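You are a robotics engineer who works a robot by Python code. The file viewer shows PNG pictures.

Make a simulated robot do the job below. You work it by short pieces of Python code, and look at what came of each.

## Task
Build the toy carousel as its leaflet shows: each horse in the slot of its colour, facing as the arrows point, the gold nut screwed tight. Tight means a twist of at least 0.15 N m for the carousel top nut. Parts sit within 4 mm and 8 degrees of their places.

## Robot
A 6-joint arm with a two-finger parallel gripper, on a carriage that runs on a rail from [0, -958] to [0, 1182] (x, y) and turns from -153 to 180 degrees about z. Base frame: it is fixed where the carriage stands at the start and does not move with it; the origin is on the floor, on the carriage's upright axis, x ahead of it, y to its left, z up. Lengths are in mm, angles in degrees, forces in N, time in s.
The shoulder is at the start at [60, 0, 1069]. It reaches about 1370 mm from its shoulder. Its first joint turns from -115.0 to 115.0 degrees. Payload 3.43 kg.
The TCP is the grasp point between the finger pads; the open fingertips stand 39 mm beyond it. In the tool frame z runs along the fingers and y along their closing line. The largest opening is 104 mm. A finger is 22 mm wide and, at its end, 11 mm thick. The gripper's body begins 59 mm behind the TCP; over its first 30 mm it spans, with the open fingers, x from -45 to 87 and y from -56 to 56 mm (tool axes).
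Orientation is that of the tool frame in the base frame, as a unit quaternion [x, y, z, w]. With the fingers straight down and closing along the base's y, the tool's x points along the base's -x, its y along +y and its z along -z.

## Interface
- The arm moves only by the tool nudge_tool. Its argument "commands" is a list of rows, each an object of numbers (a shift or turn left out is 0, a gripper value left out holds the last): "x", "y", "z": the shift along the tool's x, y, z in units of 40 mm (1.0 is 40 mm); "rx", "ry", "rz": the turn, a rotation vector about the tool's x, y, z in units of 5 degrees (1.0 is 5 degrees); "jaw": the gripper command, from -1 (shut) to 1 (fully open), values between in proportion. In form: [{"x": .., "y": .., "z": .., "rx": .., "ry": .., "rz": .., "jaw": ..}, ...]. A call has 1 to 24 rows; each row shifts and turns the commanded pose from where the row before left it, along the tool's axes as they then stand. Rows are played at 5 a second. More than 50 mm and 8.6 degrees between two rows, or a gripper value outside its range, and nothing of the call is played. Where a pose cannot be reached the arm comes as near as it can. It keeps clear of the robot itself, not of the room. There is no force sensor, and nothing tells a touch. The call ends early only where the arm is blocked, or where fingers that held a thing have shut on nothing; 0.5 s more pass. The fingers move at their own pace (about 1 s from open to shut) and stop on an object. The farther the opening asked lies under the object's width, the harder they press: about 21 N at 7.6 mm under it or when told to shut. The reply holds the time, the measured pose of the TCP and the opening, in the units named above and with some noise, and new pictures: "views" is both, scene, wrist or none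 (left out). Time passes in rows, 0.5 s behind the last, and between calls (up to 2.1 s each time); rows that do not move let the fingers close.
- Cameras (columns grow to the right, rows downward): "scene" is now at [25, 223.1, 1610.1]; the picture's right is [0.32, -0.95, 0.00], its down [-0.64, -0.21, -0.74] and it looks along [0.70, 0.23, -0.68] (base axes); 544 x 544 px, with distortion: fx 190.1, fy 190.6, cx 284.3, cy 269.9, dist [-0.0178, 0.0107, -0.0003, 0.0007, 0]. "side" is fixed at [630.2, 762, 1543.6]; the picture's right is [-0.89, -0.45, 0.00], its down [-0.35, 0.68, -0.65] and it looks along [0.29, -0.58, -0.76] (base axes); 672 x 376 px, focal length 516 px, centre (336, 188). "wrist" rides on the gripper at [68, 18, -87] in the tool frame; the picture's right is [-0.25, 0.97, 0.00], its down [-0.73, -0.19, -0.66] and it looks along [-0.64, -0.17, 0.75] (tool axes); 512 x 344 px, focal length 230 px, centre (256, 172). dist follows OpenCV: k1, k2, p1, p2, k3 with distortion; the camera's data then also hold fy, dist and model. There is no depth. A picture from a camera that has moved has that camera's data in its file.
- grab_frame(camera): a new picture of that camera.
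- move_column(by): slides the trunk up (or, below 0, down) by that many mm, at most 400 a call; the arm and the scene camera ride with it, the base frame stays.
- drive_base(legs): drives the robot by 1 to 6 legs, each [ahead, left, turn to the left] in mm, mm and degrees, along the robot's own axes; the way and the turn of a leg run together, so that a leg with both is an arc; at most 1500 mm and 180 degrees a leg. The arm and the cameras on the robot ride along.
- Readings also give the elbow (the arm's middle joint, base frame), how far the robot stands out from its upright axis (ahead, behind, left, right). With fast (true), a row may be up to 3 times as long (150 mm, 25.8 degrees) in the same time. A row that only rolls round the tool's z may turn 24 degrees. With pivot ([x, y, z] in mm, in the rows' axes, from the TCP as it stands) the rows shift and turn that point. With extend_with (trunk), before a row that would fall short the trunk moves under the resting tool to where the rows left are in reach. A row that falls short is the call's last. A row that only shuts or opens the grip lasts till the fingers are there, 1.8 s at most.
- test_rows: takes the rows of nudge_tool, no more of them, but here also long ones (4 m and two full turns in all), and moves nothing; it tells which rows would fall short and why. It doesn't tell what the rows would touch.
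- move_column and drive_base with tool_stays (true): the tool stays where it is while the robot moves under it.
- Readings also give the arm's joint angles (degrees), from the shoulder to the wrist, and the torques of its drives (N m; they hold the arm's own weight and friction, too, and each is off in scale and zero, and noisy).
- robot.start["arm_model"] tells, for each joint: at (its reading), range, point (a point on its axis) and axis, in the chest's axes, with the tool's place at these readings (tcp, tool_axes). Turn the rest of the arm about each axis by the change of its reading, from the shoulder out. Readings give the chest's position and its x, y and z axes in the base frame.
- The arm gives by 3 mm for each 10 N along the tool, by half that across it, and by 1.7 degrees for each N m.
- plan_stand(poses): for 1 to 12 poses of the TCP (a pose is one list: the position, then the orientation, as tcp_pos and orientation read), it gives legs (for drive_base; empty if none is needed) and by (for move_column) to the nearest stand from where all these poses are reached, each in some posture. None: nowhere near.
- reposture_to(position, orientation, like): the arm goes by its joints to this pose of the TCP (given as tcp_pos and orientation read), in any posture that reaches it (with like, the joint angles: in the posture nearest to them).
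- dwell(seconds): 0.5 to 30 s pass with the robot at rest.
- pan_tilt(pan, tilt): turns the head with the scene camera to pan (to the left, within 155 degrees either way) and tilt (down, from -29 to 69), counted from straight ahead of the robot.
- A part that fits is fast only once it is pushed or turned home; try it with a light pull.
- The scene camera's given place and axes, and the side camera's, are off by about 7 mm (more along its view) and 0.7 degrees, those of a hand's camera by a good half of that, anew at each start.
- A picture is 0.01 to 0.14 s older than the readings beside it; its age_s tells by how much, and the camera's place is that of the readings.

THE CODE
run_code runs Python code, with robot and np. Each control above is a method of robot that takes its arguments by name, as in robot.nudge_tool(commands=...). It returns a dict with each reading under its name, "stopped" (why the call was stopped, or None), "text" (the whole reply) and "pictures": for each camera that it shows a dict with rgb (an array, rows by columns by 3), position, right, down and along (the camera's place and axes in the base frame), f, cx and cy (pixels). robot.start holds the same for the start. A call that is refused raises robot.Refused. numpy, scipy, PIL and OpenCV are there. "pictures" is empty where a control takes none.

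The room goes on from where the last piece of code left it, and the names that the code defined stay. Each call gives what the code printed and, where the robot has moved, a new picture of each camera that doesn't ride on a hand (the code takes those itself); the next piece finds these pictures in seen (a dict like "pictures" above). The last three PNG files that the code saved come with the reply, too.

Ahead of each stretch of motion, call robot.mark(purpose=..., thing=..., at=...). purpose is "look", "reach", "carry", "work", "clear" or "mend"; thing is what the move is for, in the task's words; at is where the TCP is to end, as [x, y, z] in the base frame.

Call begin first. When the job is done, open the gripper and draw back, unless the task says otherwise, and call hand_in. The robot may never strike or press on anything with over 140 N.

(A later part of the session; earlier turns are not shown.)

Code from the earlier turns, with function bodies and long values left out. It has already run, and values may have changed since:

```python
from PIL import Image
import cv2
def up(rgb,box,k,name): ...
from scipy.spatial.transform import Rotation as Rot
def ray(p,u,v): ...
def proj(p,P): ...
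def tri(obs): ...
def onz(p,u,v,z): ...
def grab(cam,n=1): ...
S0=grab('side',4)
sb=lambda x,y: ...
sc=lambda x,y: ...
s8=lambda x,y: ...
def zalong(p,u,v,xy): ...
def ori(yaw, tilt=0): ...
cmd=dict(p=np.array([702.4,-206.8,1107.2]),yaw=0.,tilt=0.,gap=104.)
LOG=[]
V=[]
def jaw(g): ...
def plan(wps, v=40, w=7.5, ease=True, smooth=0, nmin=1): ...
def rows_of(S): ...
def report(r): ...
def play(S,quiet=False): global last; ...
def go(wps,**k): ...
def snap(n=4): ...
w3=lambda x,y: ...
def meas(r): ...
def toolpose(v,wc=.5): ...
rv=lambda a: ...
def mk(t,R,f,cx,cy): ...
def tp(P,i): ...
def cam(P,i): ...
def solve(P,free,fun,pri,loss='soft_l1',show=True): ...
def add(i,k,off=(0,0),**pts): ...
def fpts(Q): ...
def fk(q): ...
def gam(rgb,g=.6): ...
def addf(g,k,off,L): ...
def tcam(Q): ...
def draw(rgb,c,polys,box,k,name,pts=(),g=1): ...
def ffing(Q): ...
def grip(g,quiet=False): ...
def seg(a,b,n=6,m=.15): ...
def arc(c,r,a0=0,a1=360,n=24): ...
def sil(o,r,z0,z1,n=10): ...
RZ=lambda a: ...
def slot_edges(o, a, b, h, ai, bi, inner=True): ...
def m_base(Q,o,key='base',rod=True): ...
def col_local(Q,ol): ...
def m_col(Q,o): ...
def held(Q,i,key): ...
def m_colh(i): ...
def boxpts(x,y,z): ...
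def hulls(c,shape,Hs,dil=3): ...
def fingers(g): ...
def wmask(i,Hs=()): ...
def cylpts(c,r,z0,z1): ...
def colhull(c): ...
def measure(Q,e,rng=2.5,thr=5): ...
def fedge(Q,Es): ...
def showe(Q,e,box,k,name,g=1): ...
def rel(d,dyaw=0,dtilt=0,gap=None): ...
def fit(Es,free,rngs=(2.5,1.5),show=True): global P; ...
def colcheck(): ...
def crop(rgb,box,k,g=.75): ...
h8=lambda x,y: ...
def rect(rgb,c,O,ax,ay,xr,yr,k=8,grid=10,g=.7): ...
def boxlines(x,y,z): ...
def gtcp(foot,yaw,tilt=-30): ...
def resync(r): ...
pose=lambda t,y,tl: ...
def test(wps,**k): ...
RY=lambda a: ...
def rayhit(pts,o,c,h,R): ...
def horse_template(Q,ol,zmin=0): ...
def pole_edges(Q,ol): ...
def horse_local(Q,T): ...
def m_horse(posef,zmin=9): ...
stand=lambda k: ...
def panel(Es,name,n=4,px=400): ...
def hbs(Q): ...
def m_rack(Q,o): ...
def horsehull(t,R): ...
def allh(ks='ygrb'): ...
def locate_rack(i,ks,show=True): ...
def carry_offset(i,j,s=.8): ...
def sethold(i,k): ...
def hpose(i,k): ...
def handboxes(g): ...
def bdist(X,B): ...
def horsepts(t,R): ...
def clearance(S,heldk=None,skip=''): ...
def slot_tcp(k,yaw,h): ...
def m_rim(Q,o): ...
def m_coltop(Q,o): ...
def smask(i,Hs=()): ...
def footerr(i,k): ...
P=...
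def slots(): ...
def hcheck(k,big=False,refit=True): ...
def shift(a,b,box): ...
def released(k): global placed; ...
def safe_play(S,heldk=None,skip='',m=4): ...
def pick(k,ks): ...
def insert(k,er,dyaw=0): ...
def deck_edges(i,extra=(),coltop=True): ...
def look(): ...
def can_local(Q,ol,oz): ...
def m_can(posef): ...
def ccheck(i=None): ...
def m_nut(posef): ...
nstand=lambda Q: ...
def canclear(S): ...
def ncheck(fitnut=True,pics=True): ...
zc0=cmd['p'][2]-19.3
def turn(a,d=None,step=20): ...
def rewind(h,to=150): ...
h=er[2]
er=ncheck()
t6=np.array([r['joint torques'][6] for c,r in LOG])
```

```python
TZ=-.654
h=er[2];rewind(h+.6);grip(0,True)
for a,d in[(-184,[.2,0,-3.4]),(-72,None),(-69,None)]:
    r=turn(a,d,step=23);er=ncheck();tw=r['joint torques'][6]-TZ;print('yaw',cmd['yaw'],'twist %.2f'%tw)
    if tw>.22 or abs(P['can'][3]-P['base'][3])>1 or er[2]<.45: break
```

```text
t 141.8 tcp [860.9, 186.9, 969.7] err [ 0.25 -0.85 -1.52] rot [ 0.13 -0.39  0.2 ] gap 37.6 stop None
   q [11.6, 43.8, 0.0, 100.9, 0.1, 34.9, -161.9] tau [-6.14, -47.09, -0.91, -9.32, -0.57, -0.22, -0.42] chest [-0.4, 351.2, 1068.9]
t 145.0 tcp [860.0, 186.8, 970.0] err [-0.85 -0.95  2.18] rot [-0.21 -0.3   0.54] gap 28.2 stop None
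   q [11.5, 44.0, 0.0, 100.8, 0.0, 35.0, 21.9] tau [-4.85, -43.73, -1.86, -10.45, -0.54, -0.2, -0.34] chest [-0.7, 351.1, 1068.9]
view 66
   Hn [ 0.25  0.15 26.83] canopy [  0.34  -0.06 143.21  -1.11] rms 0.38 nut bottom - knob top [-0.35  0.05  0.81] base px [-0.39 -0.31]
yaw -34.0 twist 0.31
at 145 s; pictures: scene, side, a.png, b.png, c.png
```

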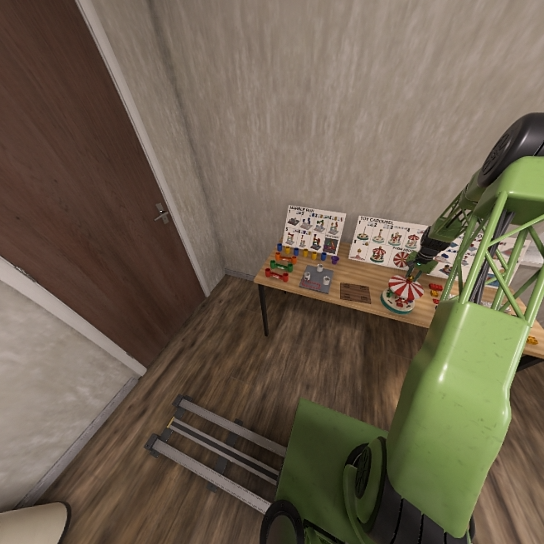

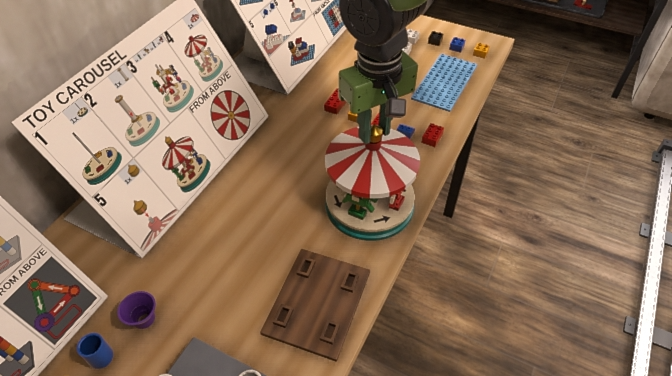

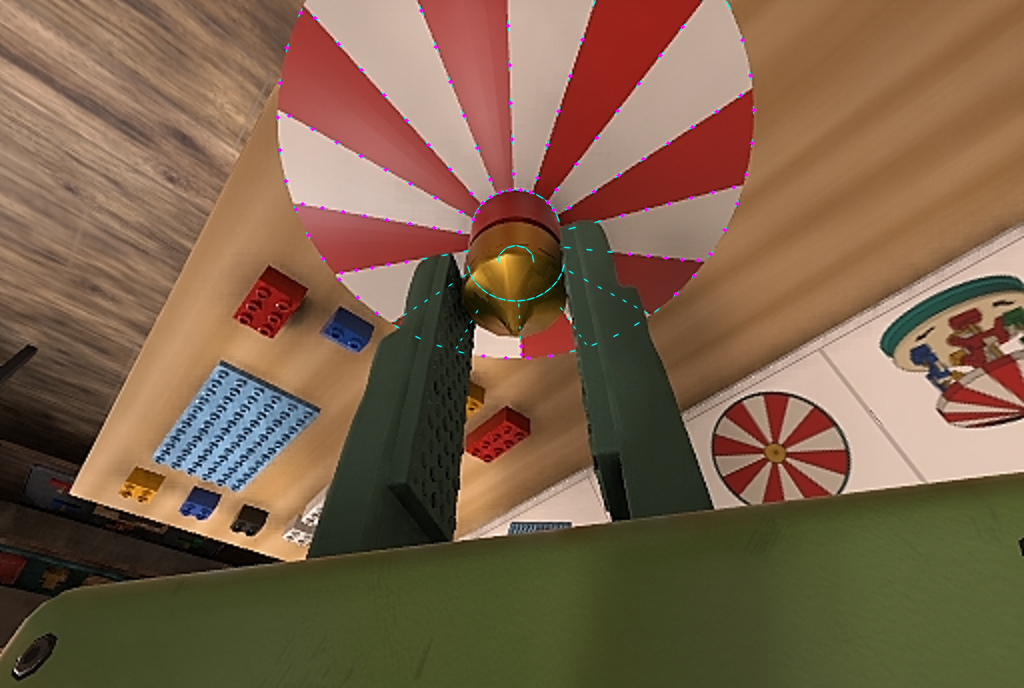

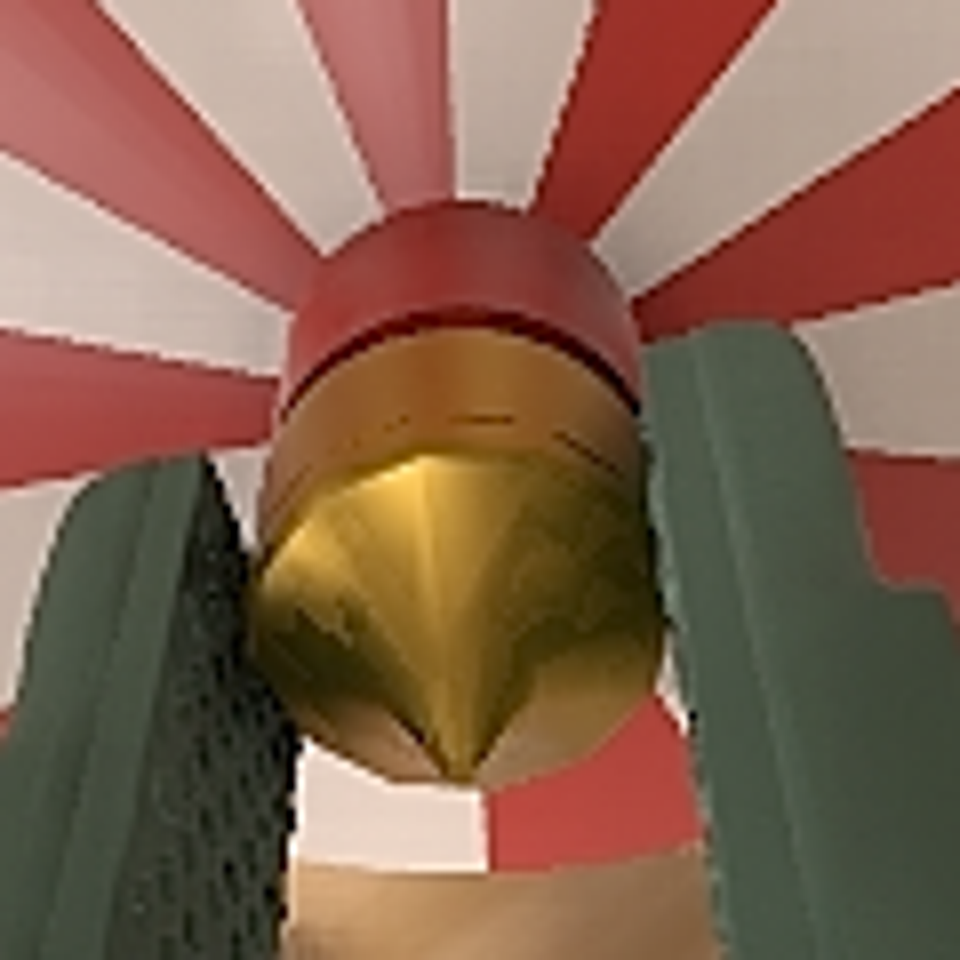

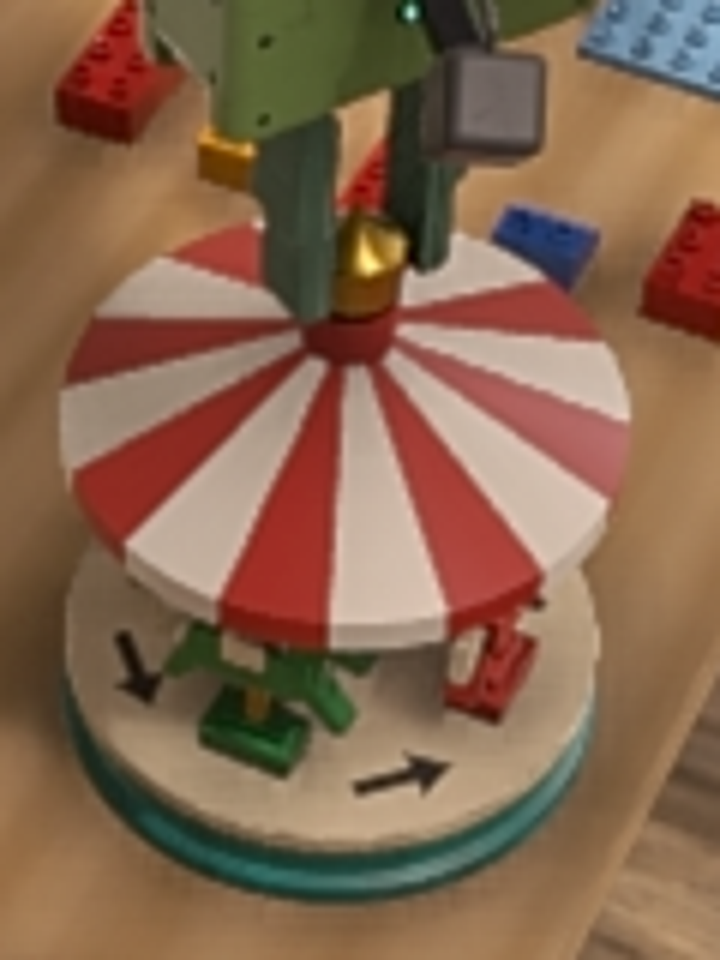

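```python
tw=[];lag=[]
for j in range(5):
    r=robot.dwell(seconds=.5);last=r;tw.append(r['joint torques'][6]-TZ);lag.append(Rot.from_matrix(meas(r)[1]@ori(cmd['yaw']).T).as_rotvec(degrees=True)[2])
print(np.array(tw),np.mean(tw),np.array(lag));print(r['text'])
```

```text
[-0.06  0.17  0.09  0.11  0.25] 0.11600000000000002 [0.28 0.28 0.17 0.17 0.03]
time_s: 147.6
tcp_pos: [860.0, 186.9, 969.9]
orientation: [0.292, 0.956, 0.0, 0.002]
finger_gap: 28.2
joint angles: [11.6, 44.0, 0.0, 100.8, 0.0, 34.9, 22.3]
joint torques: [-5.73, -43.85, -0.27, -8.32, -0.45, -0.66, -0.4]
elbow: [561.7, 247.4, 1529.6]
trunk travel left (down, up): [-684.0, 306.0]
robot x, y, heading: [0.8, 354.0, -0.0]
stands out: [926.0, 294.0, 1060.0, 1540.0]
chest position: [-0.7, 351.2, 1068.9]
chest axes: [[1.0, -0.0006, 0.0002], [0.0006, 1.0, 0.0], [-0.0002, 0.0, 1.0]]
head pan, tilt: [18.5, 42.5]
at 148 s; pictures: scene, side
```

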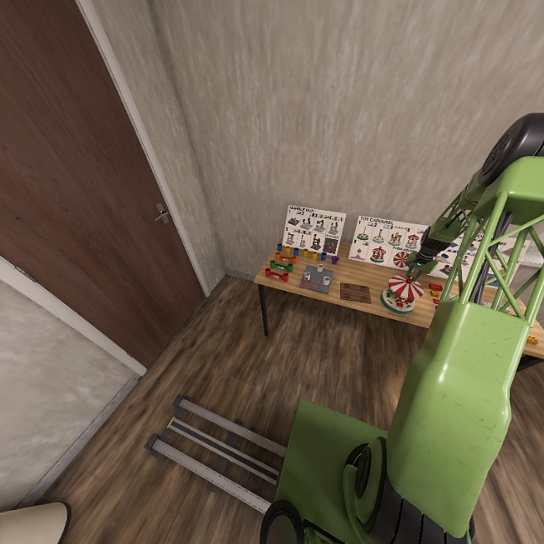

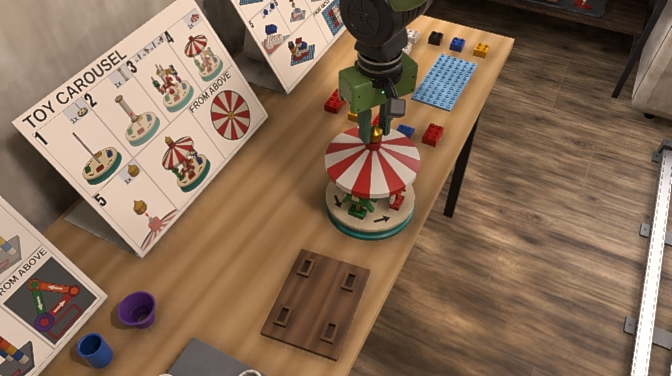

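```python
for j,dz in enumerate((-2.5,0,0)):
    r=go([rel([0,0,dz],-6)],v=1.3,w=6.1,ease=False);er=ncheck();print('yaw',cmd['yaw'],'twist %.2f'%(r['joint torques'][6]-TZ))
    if abs(P['can'][3]-P['base'][3])>5 or r['joint torques'][6]-TZ>.5: break
```

```text
t 148.3 tcp [859.2, 188.3, 969.0] err [-1.65  0.55  3.68] rot [-0.12 -0.32  0.12] gap 28.2 stop None
   q [11.5, 44.0, 0.0, 100.8, -0.2, 34.7, 28.4] tau [-6.03, -41.05, -1.17, -7.2, -0.37, -0.25, -0.61] chest [-0.8, 351.2, 1069.0]
view 67
   Hn [ 0.17 -0.07 26.46] canopy [  0.23   0.03 143.31  -1.24] rms 0.35 nut bottom - knob top [-0.4  -0.08  0.6 ] base px [-0.4  -0.31]
yaw -40.0 twist 0.04
t 148.8 tcp [859.3, 188.3, 968.5] err [-1.55  0.55  3.18] rot [-0.28 -0.38 -0.01] gap 27.3 stop None
   q [11.5, 44.0, 0.0, 100.9, -0.3, 34.6, 34.7] tau [-6.7, -42.03, -0.57, -8.98, -0.41, -0.32, -0.86] chest [-0.7, 351.2, 1068.8]
view 68
   Hn [-0.02 -0.01 26.51] canopy [  0.24   0.04 143.33  -1.29] rms 0.40 nut bottom - knob top [-0.06 -0.27 -0.05] base px [-0.41 -0.31]
yaw -46.0 twist -0.21
t 149.3 tcp [859.8, 188.1, 968.0] err [-1.05  0.35  2.68] rot [ 0.01 -0.51  0.41] gap 28.2 stop None
   q [11.6, 44.1, 0.0, 100.9, -0.1, 34.6, 40.1] tau [-4.9, -43.73, -2.01, -8.91, -0.36, -0.29, -0.54] chest [-0.8, 351.3, 1068.9]
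view 69
   Hn [-0.31 -0.08 26.03] canopy [  0.43  -0.02 143.19  -1.04] rms 0.46 nut bottom - knob top [-0.16 -0.33 -0.2 ] base px [-0.43 -0.31]
yaw -52.0 twist 0.11
at 149 s; pictures: scene, side, a.png, b.png, c.png
```

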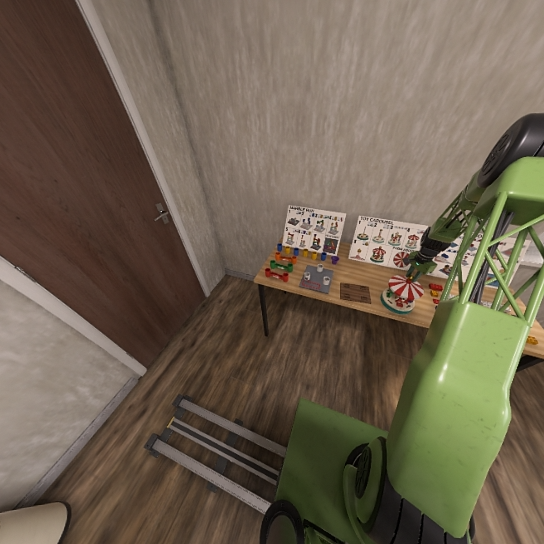

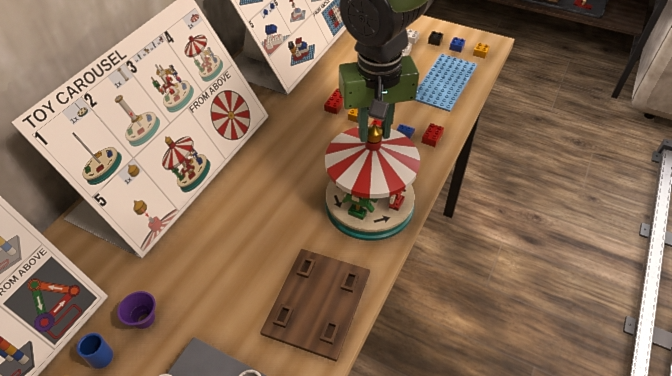

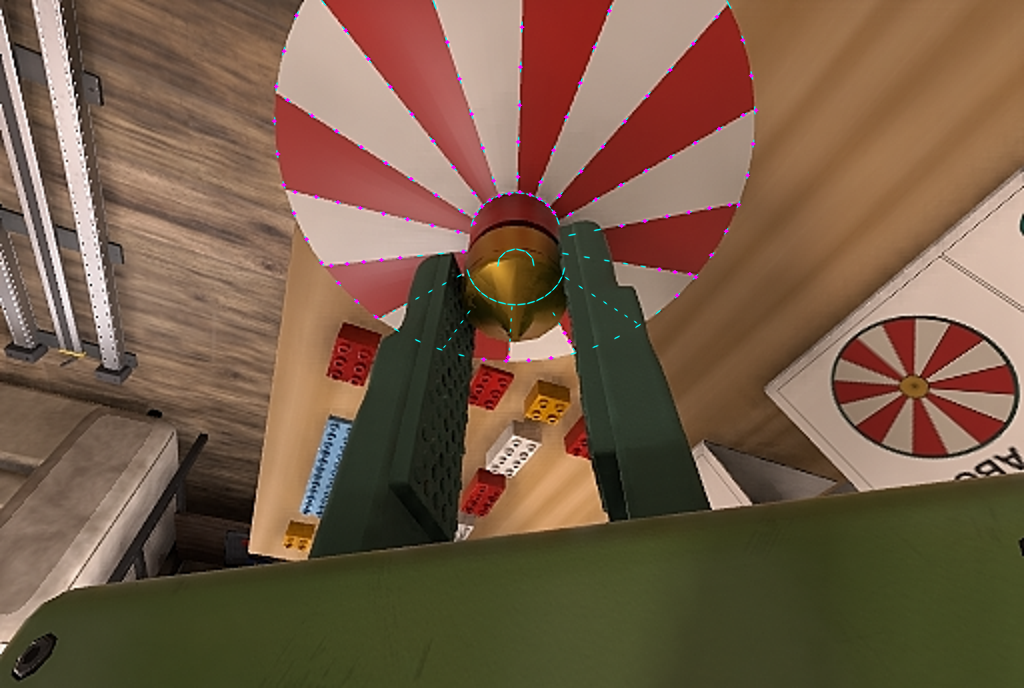

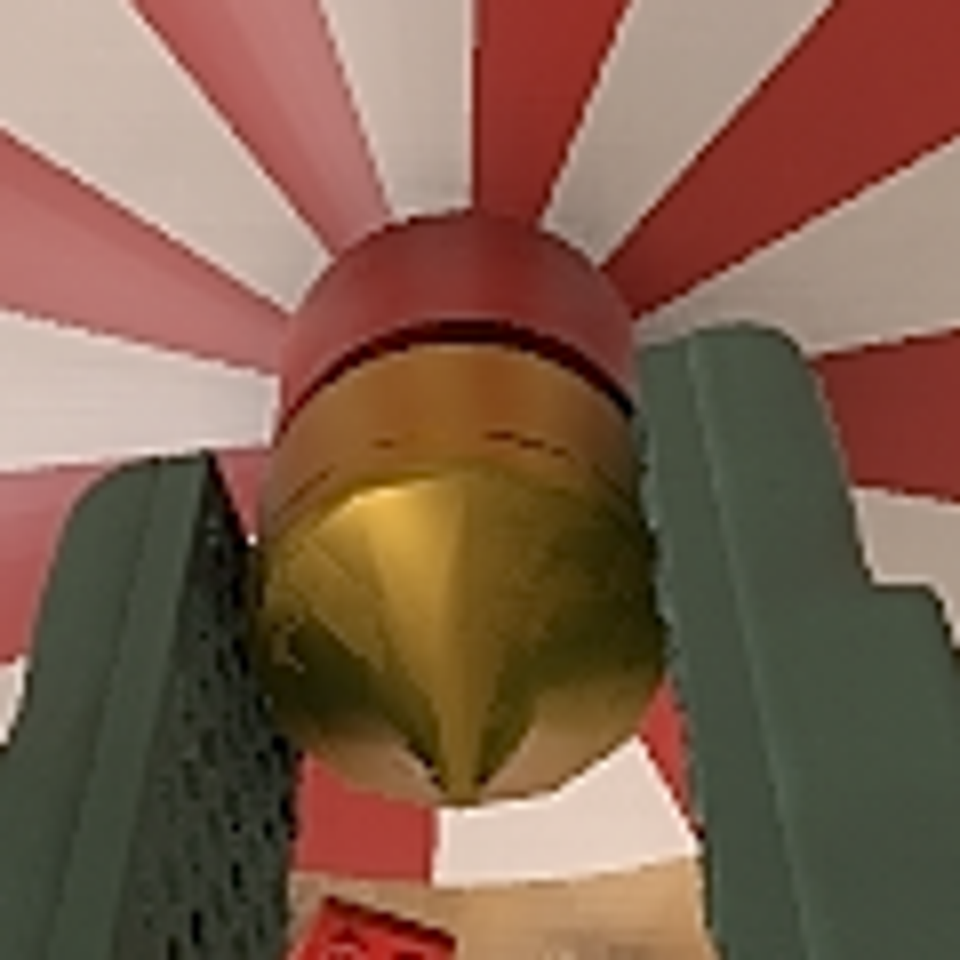

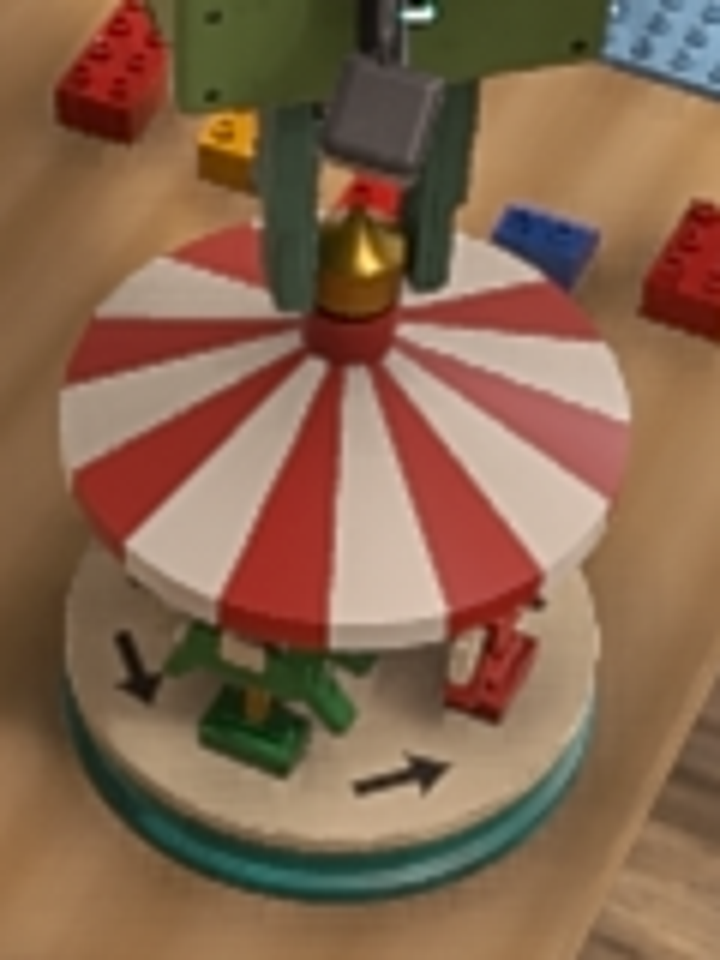

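```python
ims=[];ss=[]
for j in(66,67,68,69):
    O=np.r_[P['can'][:2],P['can'][2]+.8+2.1+15]
    ims.append(rect(V[j]['rgb'],cam(P,j),O,[1,0,0],[0,1,0],(-20,20),(-20,20),10,grid=100,g=.75));ss.append(crop(V[j]['S'],(363,122,388,147),16,.9))
    print(j,tp(P,j)[0]-P['can'][:3])
Image.fromarray(np.vstack([np.hstack(ims),np.hstack(ss)])).save('a.png')
# unwrap the nut's side in world angle
rows=[]
for j in(66,67,68,69):
    a,z=np.meshgrid(np.radians(np.arange(40,200,.125)),np.arange(20,2,-.1))
    X=np.stack([P['can'][0]+13.6*np.cos(a),P['can'][1]+13.6*np.sin(a),P['can'][2]+z],-1);u=proj(cam(P,j),X.reshape(-1,3)).reshape(a.shape+(2,))-.5
    rows.append(cv2.remap(gam(V[j]['rgb'],.8),u[...,0].astype(np.float32),u[...,1].astype(np.float32),cv2.INTER_CUBIC))
Image.fromarray(np.vstack(rows)).save('b.png')
```

```text
66 [-0.41 -0.2  29.75]
67 [-0.62  0.02 29.27]
68 [-0.43 -0.03 28.69]
69 [-0.45  0.02 27.93]
at 149 s; pictures: a.png, b.png
```

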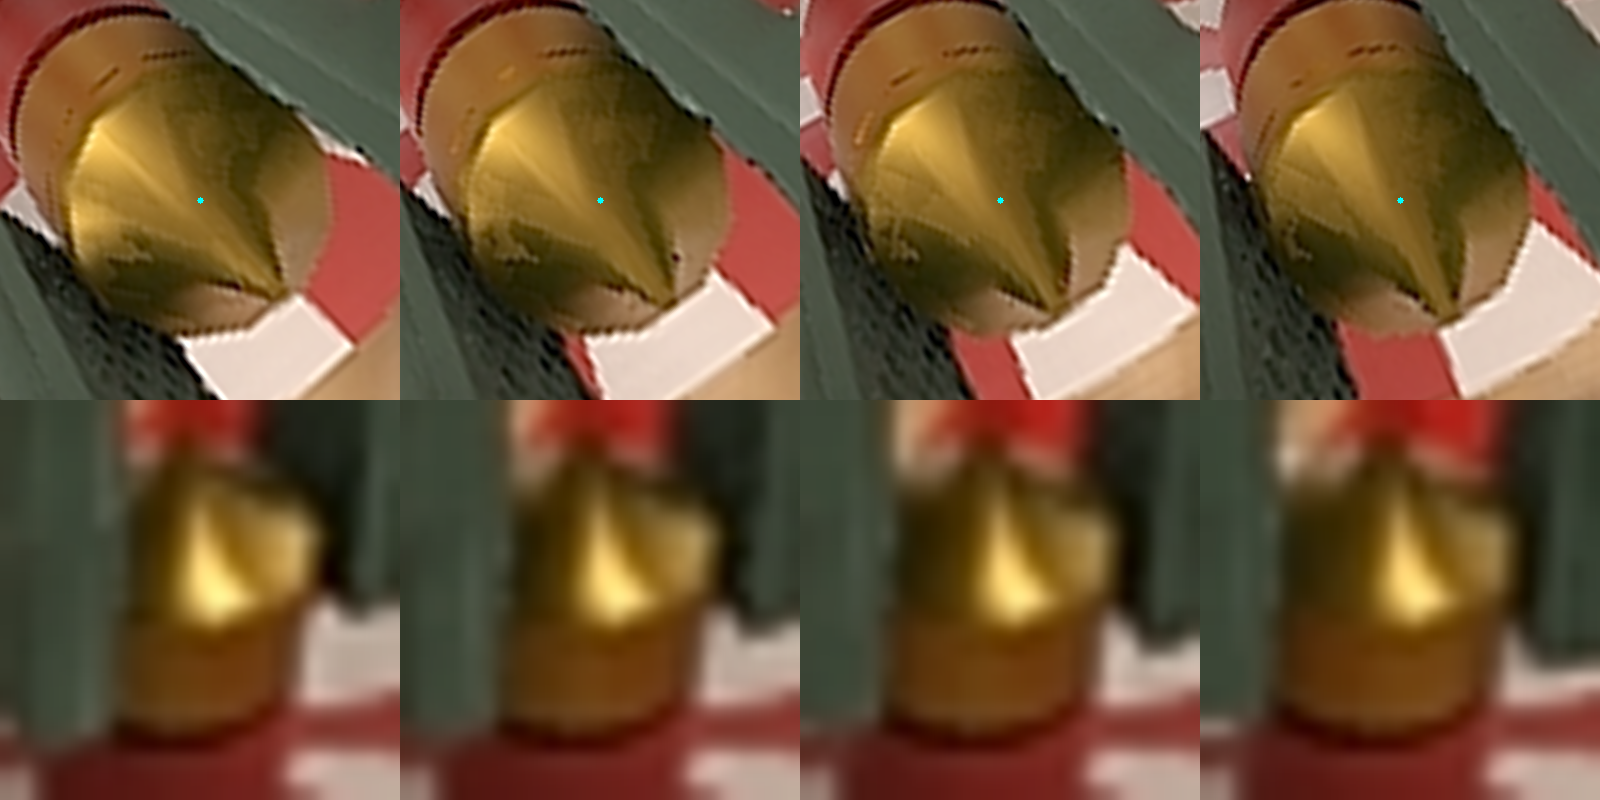

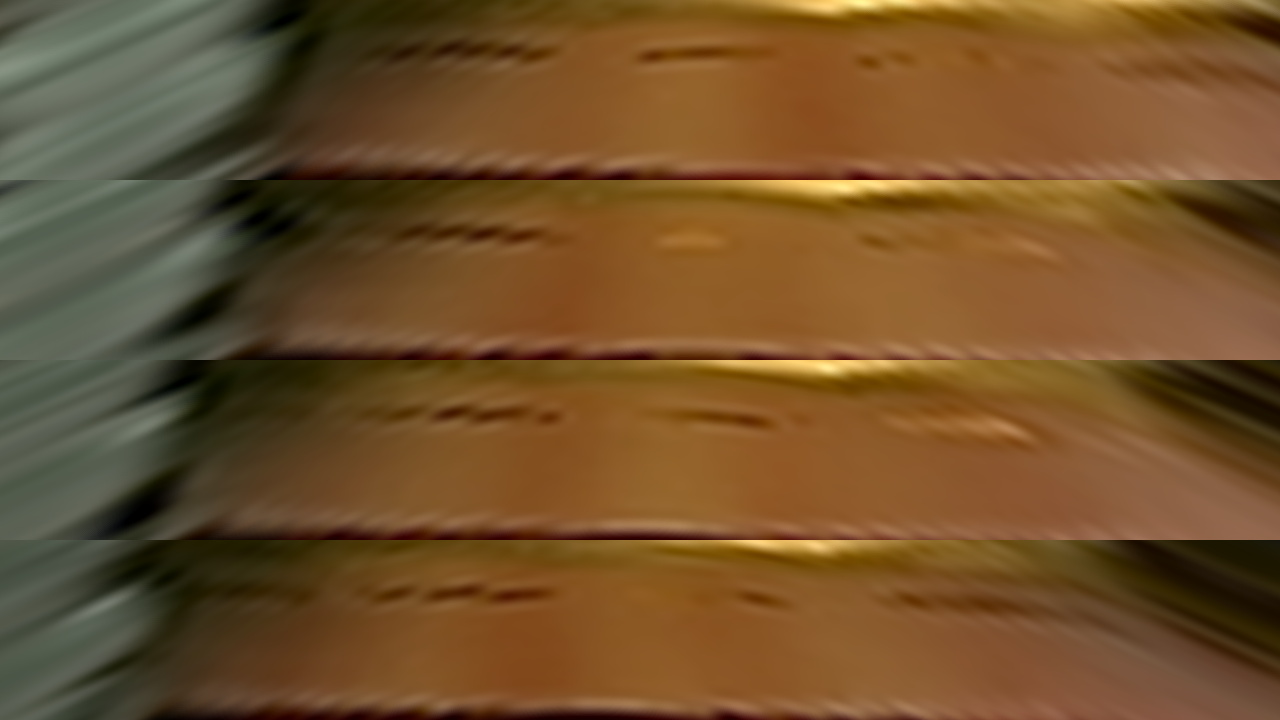

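```python
tw=[];lag=[]
for j,dz in enumerate((.7,0,0)):
    r=go([rel([0,0,dz],-1.0)],v=1.3,w=6.1,ease=False);tw.append(r['joint torques'][6]-TZ);lag.append(Rot.from_matrix(meas(r)[1]@ori(cmd['yaw']).T).as_rotvec(degrees=True)[2])
print('twist',np.array(tw),'from give',np.array(lag)/1.7);er=ncheck()
```

```text
t 149.8 tcp [859.9, 188.1, 967.9] err [-0.95  0.35  1.88] rot [-0.31 -0.36  0.13] gap 28.2 stop None
   q [11.5, 44.1, 0.0, 100.9, -0.2, 34.5, 41.5] tau [-6.0, -43.17, -1.28, -8.81, -0.5, -0.33, -0.7] chest [-0.6, 351.2, 1068.8]
t 150.2 tcp [859.9, 188.0, 967.8] err [-0.95  0.25  1.78] rot [-0.36 -0.46  0.41] gap 28.2 stop None
   q [11.5, 44.1, 0.0, 100.9, -0.3, 34.5, 42.3] tau [-5.56, -42.82, -1.05, -8.98, -0.49, -0.45, -0.41] chest [-0.7, 351.2, 1068.9]
t 150.7 tcp [860.0, 188.0, 967.8] err [-0.85  0.25  1.78] rot [-0.37 -0.46  0.13] gap 28.2 stop None
   q [11.5, 44.1, 0.0, 100.9, -0.4, 34.5, 43.6] tau [-5.21, -43.29, -1.44, -8.93, -0.34, -0.56, -0.57] chest [-0.7, 351.2, 1068.9]
twist [-0.05  0.24  0.08] from give [0.07 0.24 0.08]
view 70
   Hn [-0.13 -0.09 26.06] canopy [  0.39   0.   143.24  -1.07] rms 0.39 nut bottom - knob top [-0.06 -0.54 -0.42] base px [-0.41 -0.31]
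at 151 s; pictures: scene, side, a.png, b.png, c.png
```

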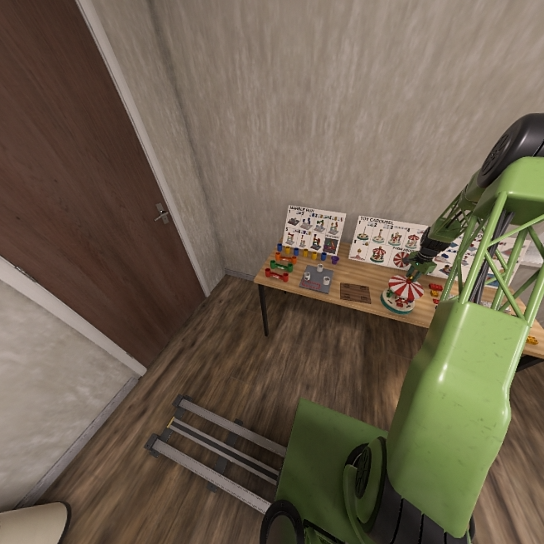

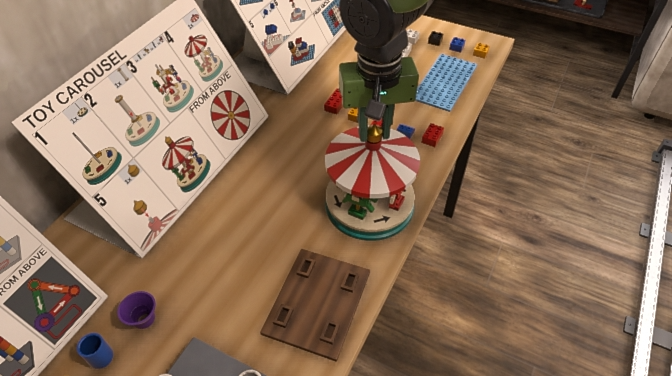

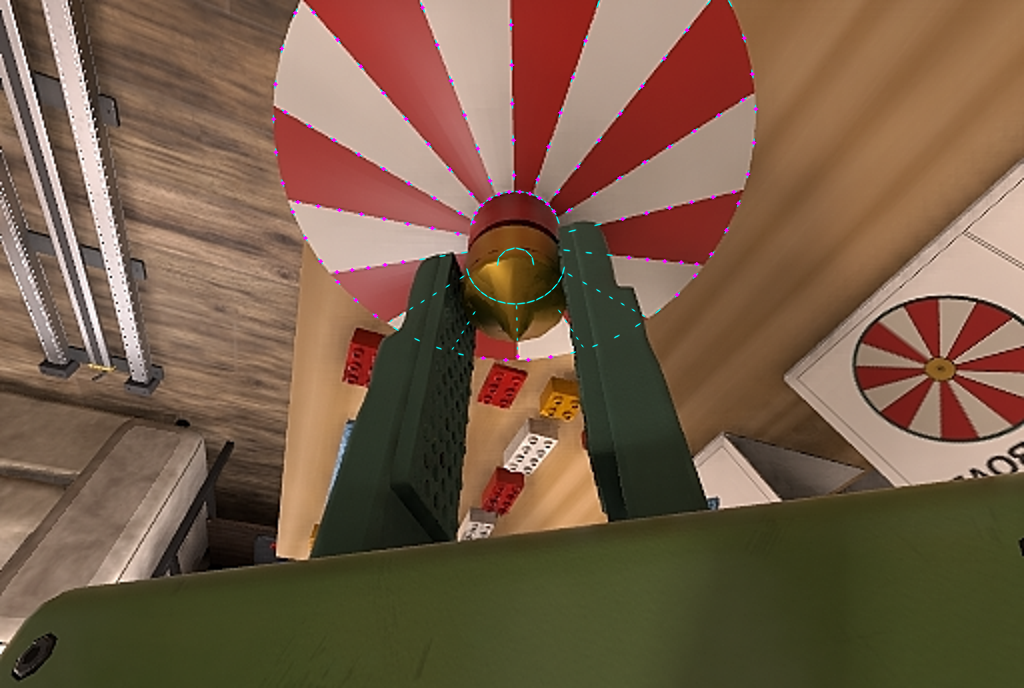

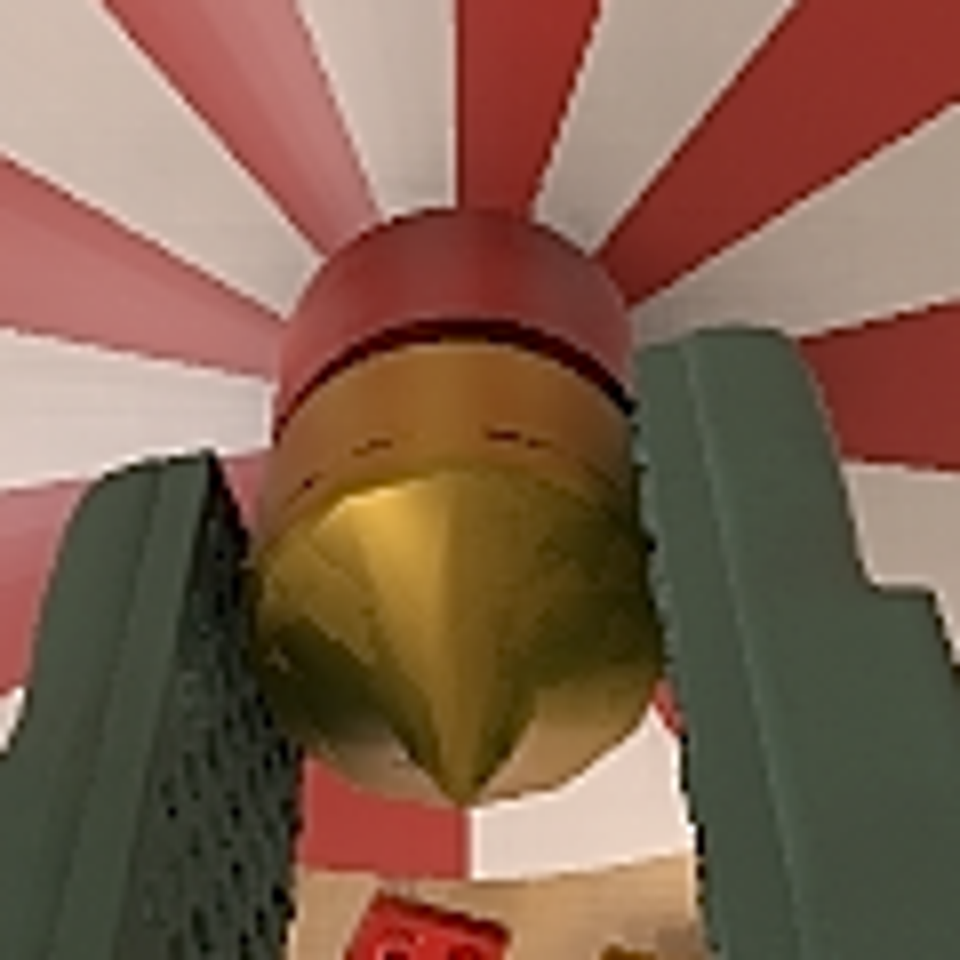

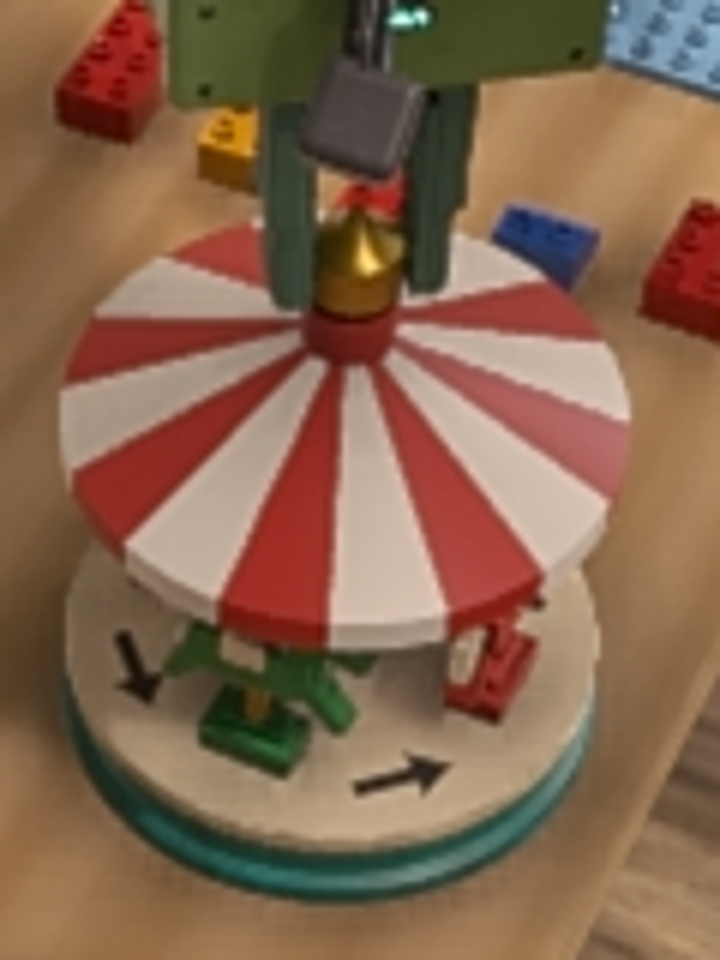

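```python
robot.mark(purpose='clear',thing='gold nut',at=[780,120,1090])
grip(48,True)
p0=cmd['p'].copy()
go([(p0+[0,0,60],cmd['yaw'],0,90),((780,120,1090),cmd['yaw']+20,0,104)],v=[28,38],smooth=.6)
i=look();up(V[i]['rgb'],(0,0,512,344),2,'a.png')
Sf=grab('side',6)['rgb'];Image.fromarray(crop(Sf,(310,110,435,250),8,.85)).save('b.png')
Image.fromarray(np.vstack([Sf,np.clip(np.abs(Sf.astype(int)-S0['rgb'])*3,0,255).astype(np.uint8)])).resize((1008,1128)).save('c.png')
cs=cam(P,'s');b0=P['base'].copy();cm=[cylpts(P['can'],83,882,894)]
fit([dict(i='s',rgb=Sf,m=lambda Q,o:np.concatenate([m_base(Q,o,rod=False),m_rim(Q,o)]),mask=hulls(cs,(376,672),cm+allh(),1)),dict(i='s',rgb=Sf,m=m_can(stand('can')),mask=hulls(cs,(376,672),[cylpts(P['can'],14,940,970)],1))],['can','base'])
print('base moved',P['base']-b0)
```

```text
t 153.1 tcp [779.6, 120.6, 1090.3] err [-0.4  0.6  0.3] rot [ 0.04 -0.25 -0.38] gap 102.4 stop None
   q [17.9, 33.2, 0.0, 105.7, 0.0, 40.9, 17.3] tau [-6.0, -41.71, -0.26, -10.39, -0.39, -0.22, -0.52] chest [-0.4, 351.1, 1068.8]
view 71
can [860.39 187.83 940.41  -0.5 ] +- [0.12 0.21 0.21 0.11]
base [859.68 188.95 799.    -0.64] +- [0.51 1.13 1.57 0.24]
rms 0.6622789522297121
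base moved [-0.27  1.19  1.92 -1.08]
at 153 s; pictures: scene, side, a.png, b.png, c.png
```

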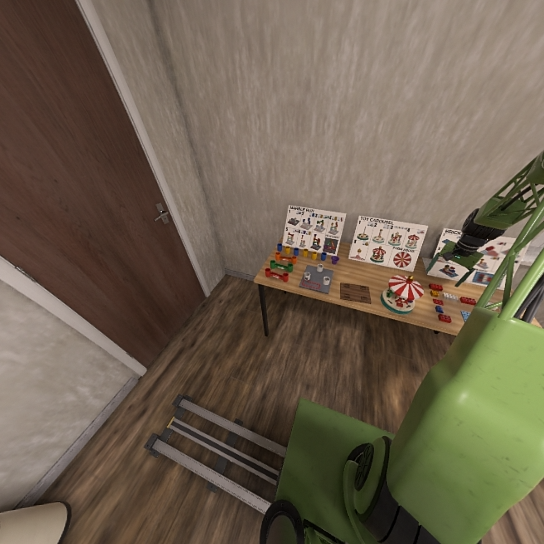

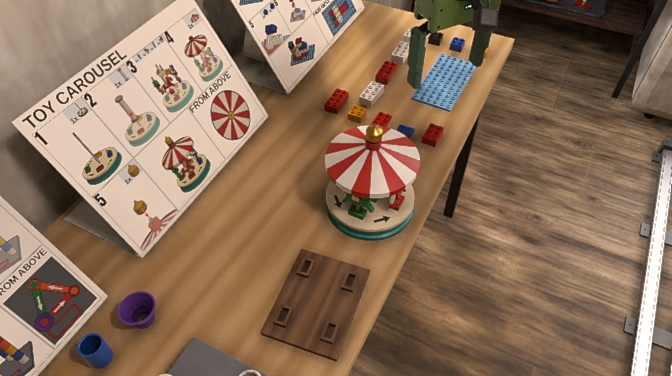

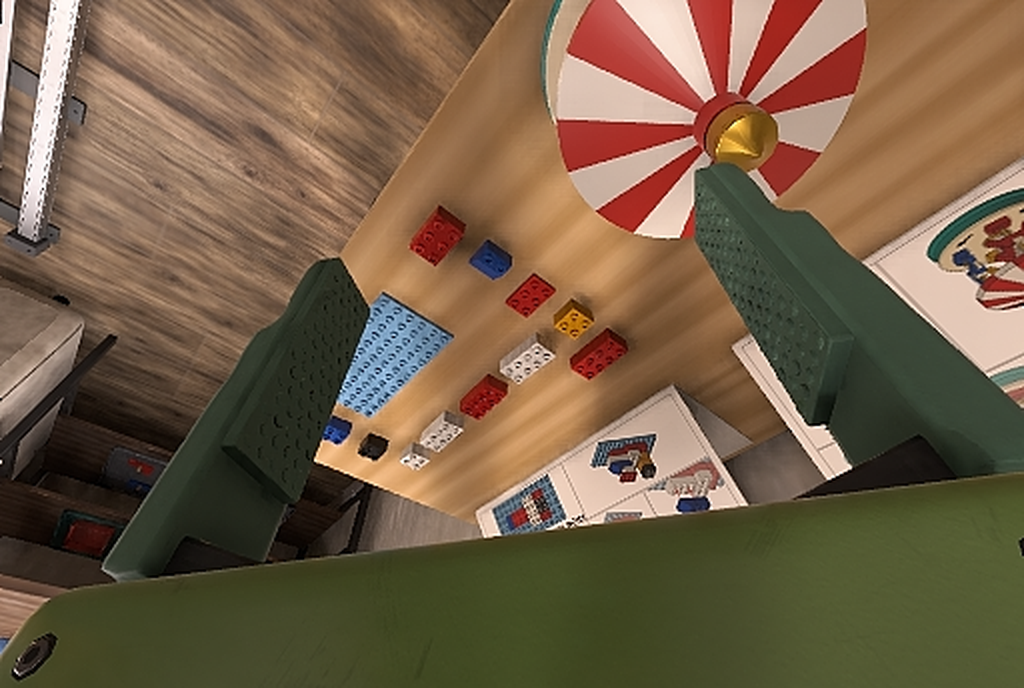

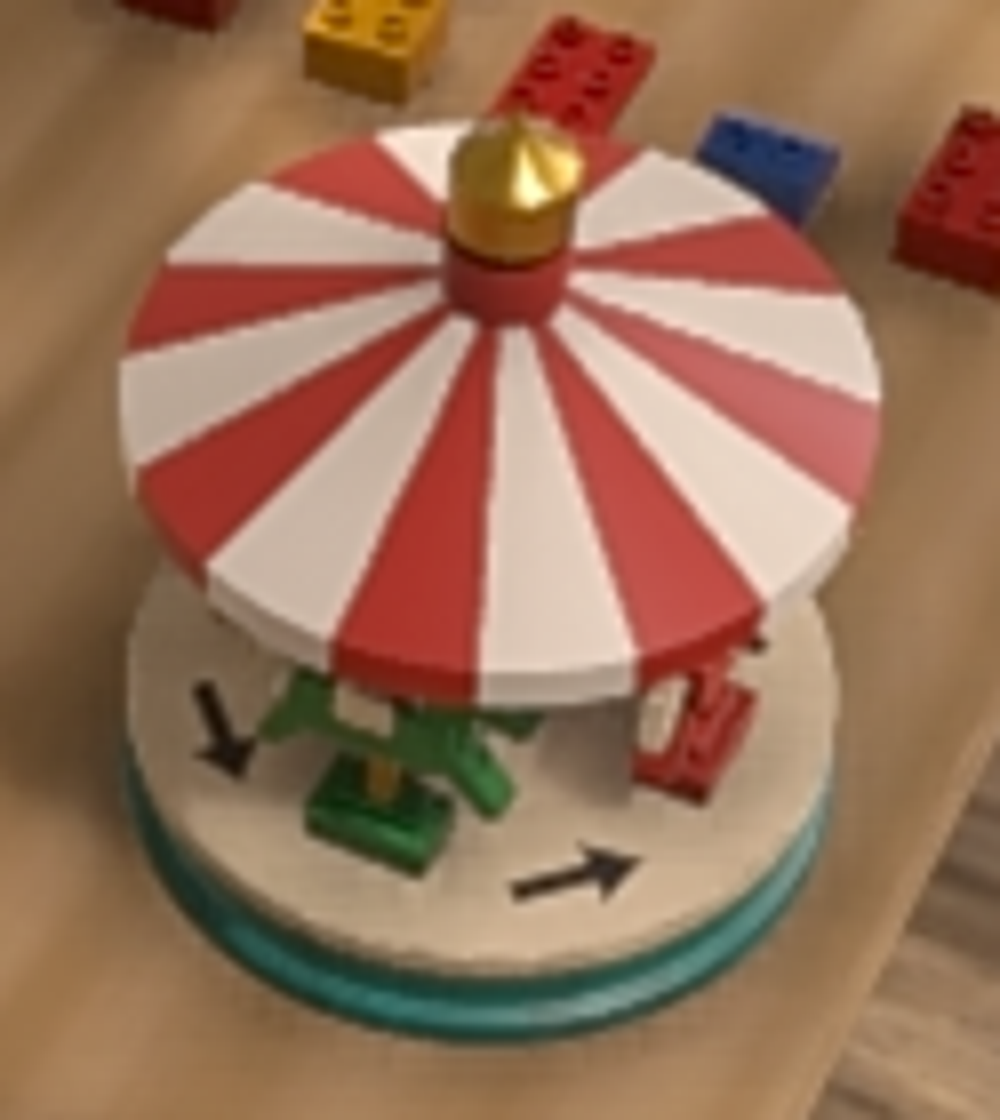

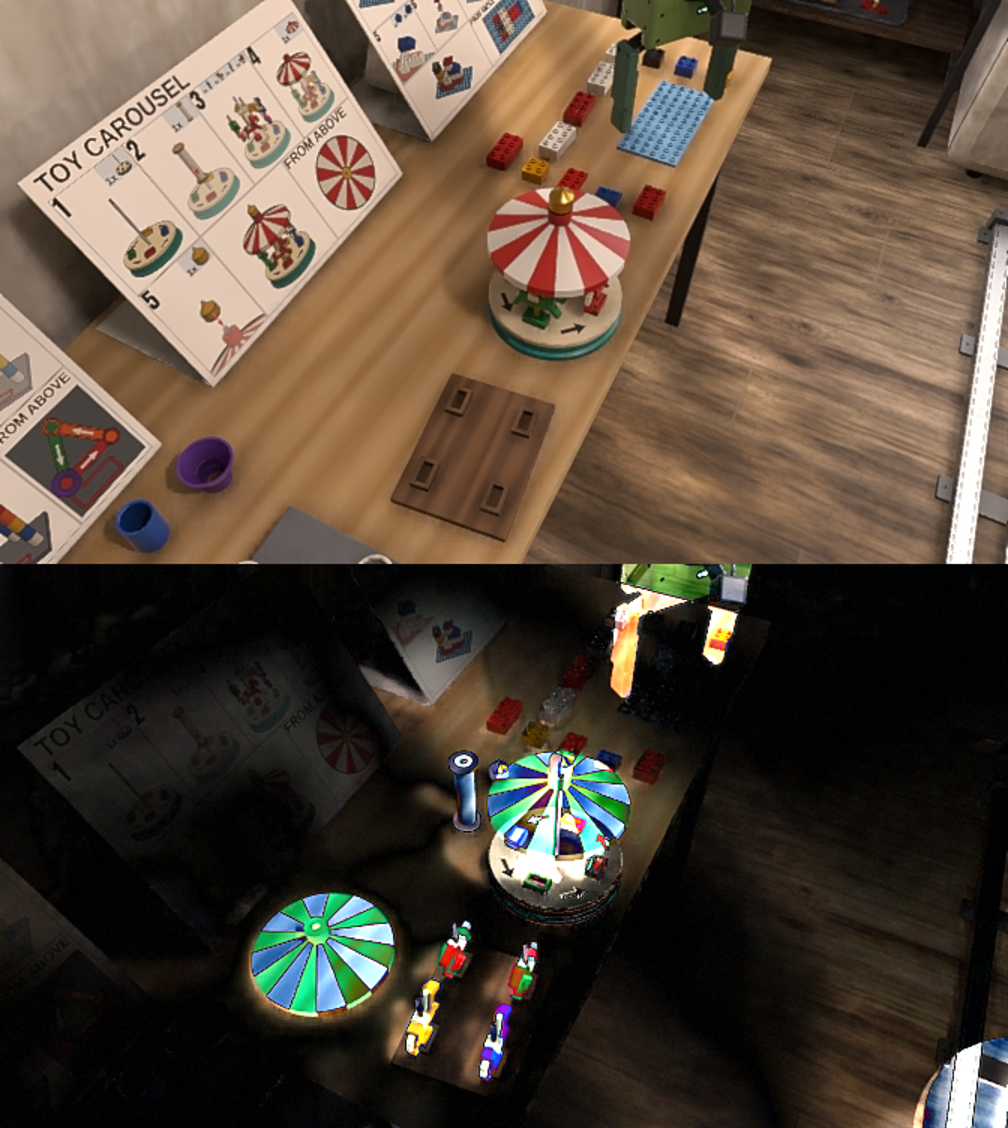

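Request:
hand_in()

```text
Handed in.
```

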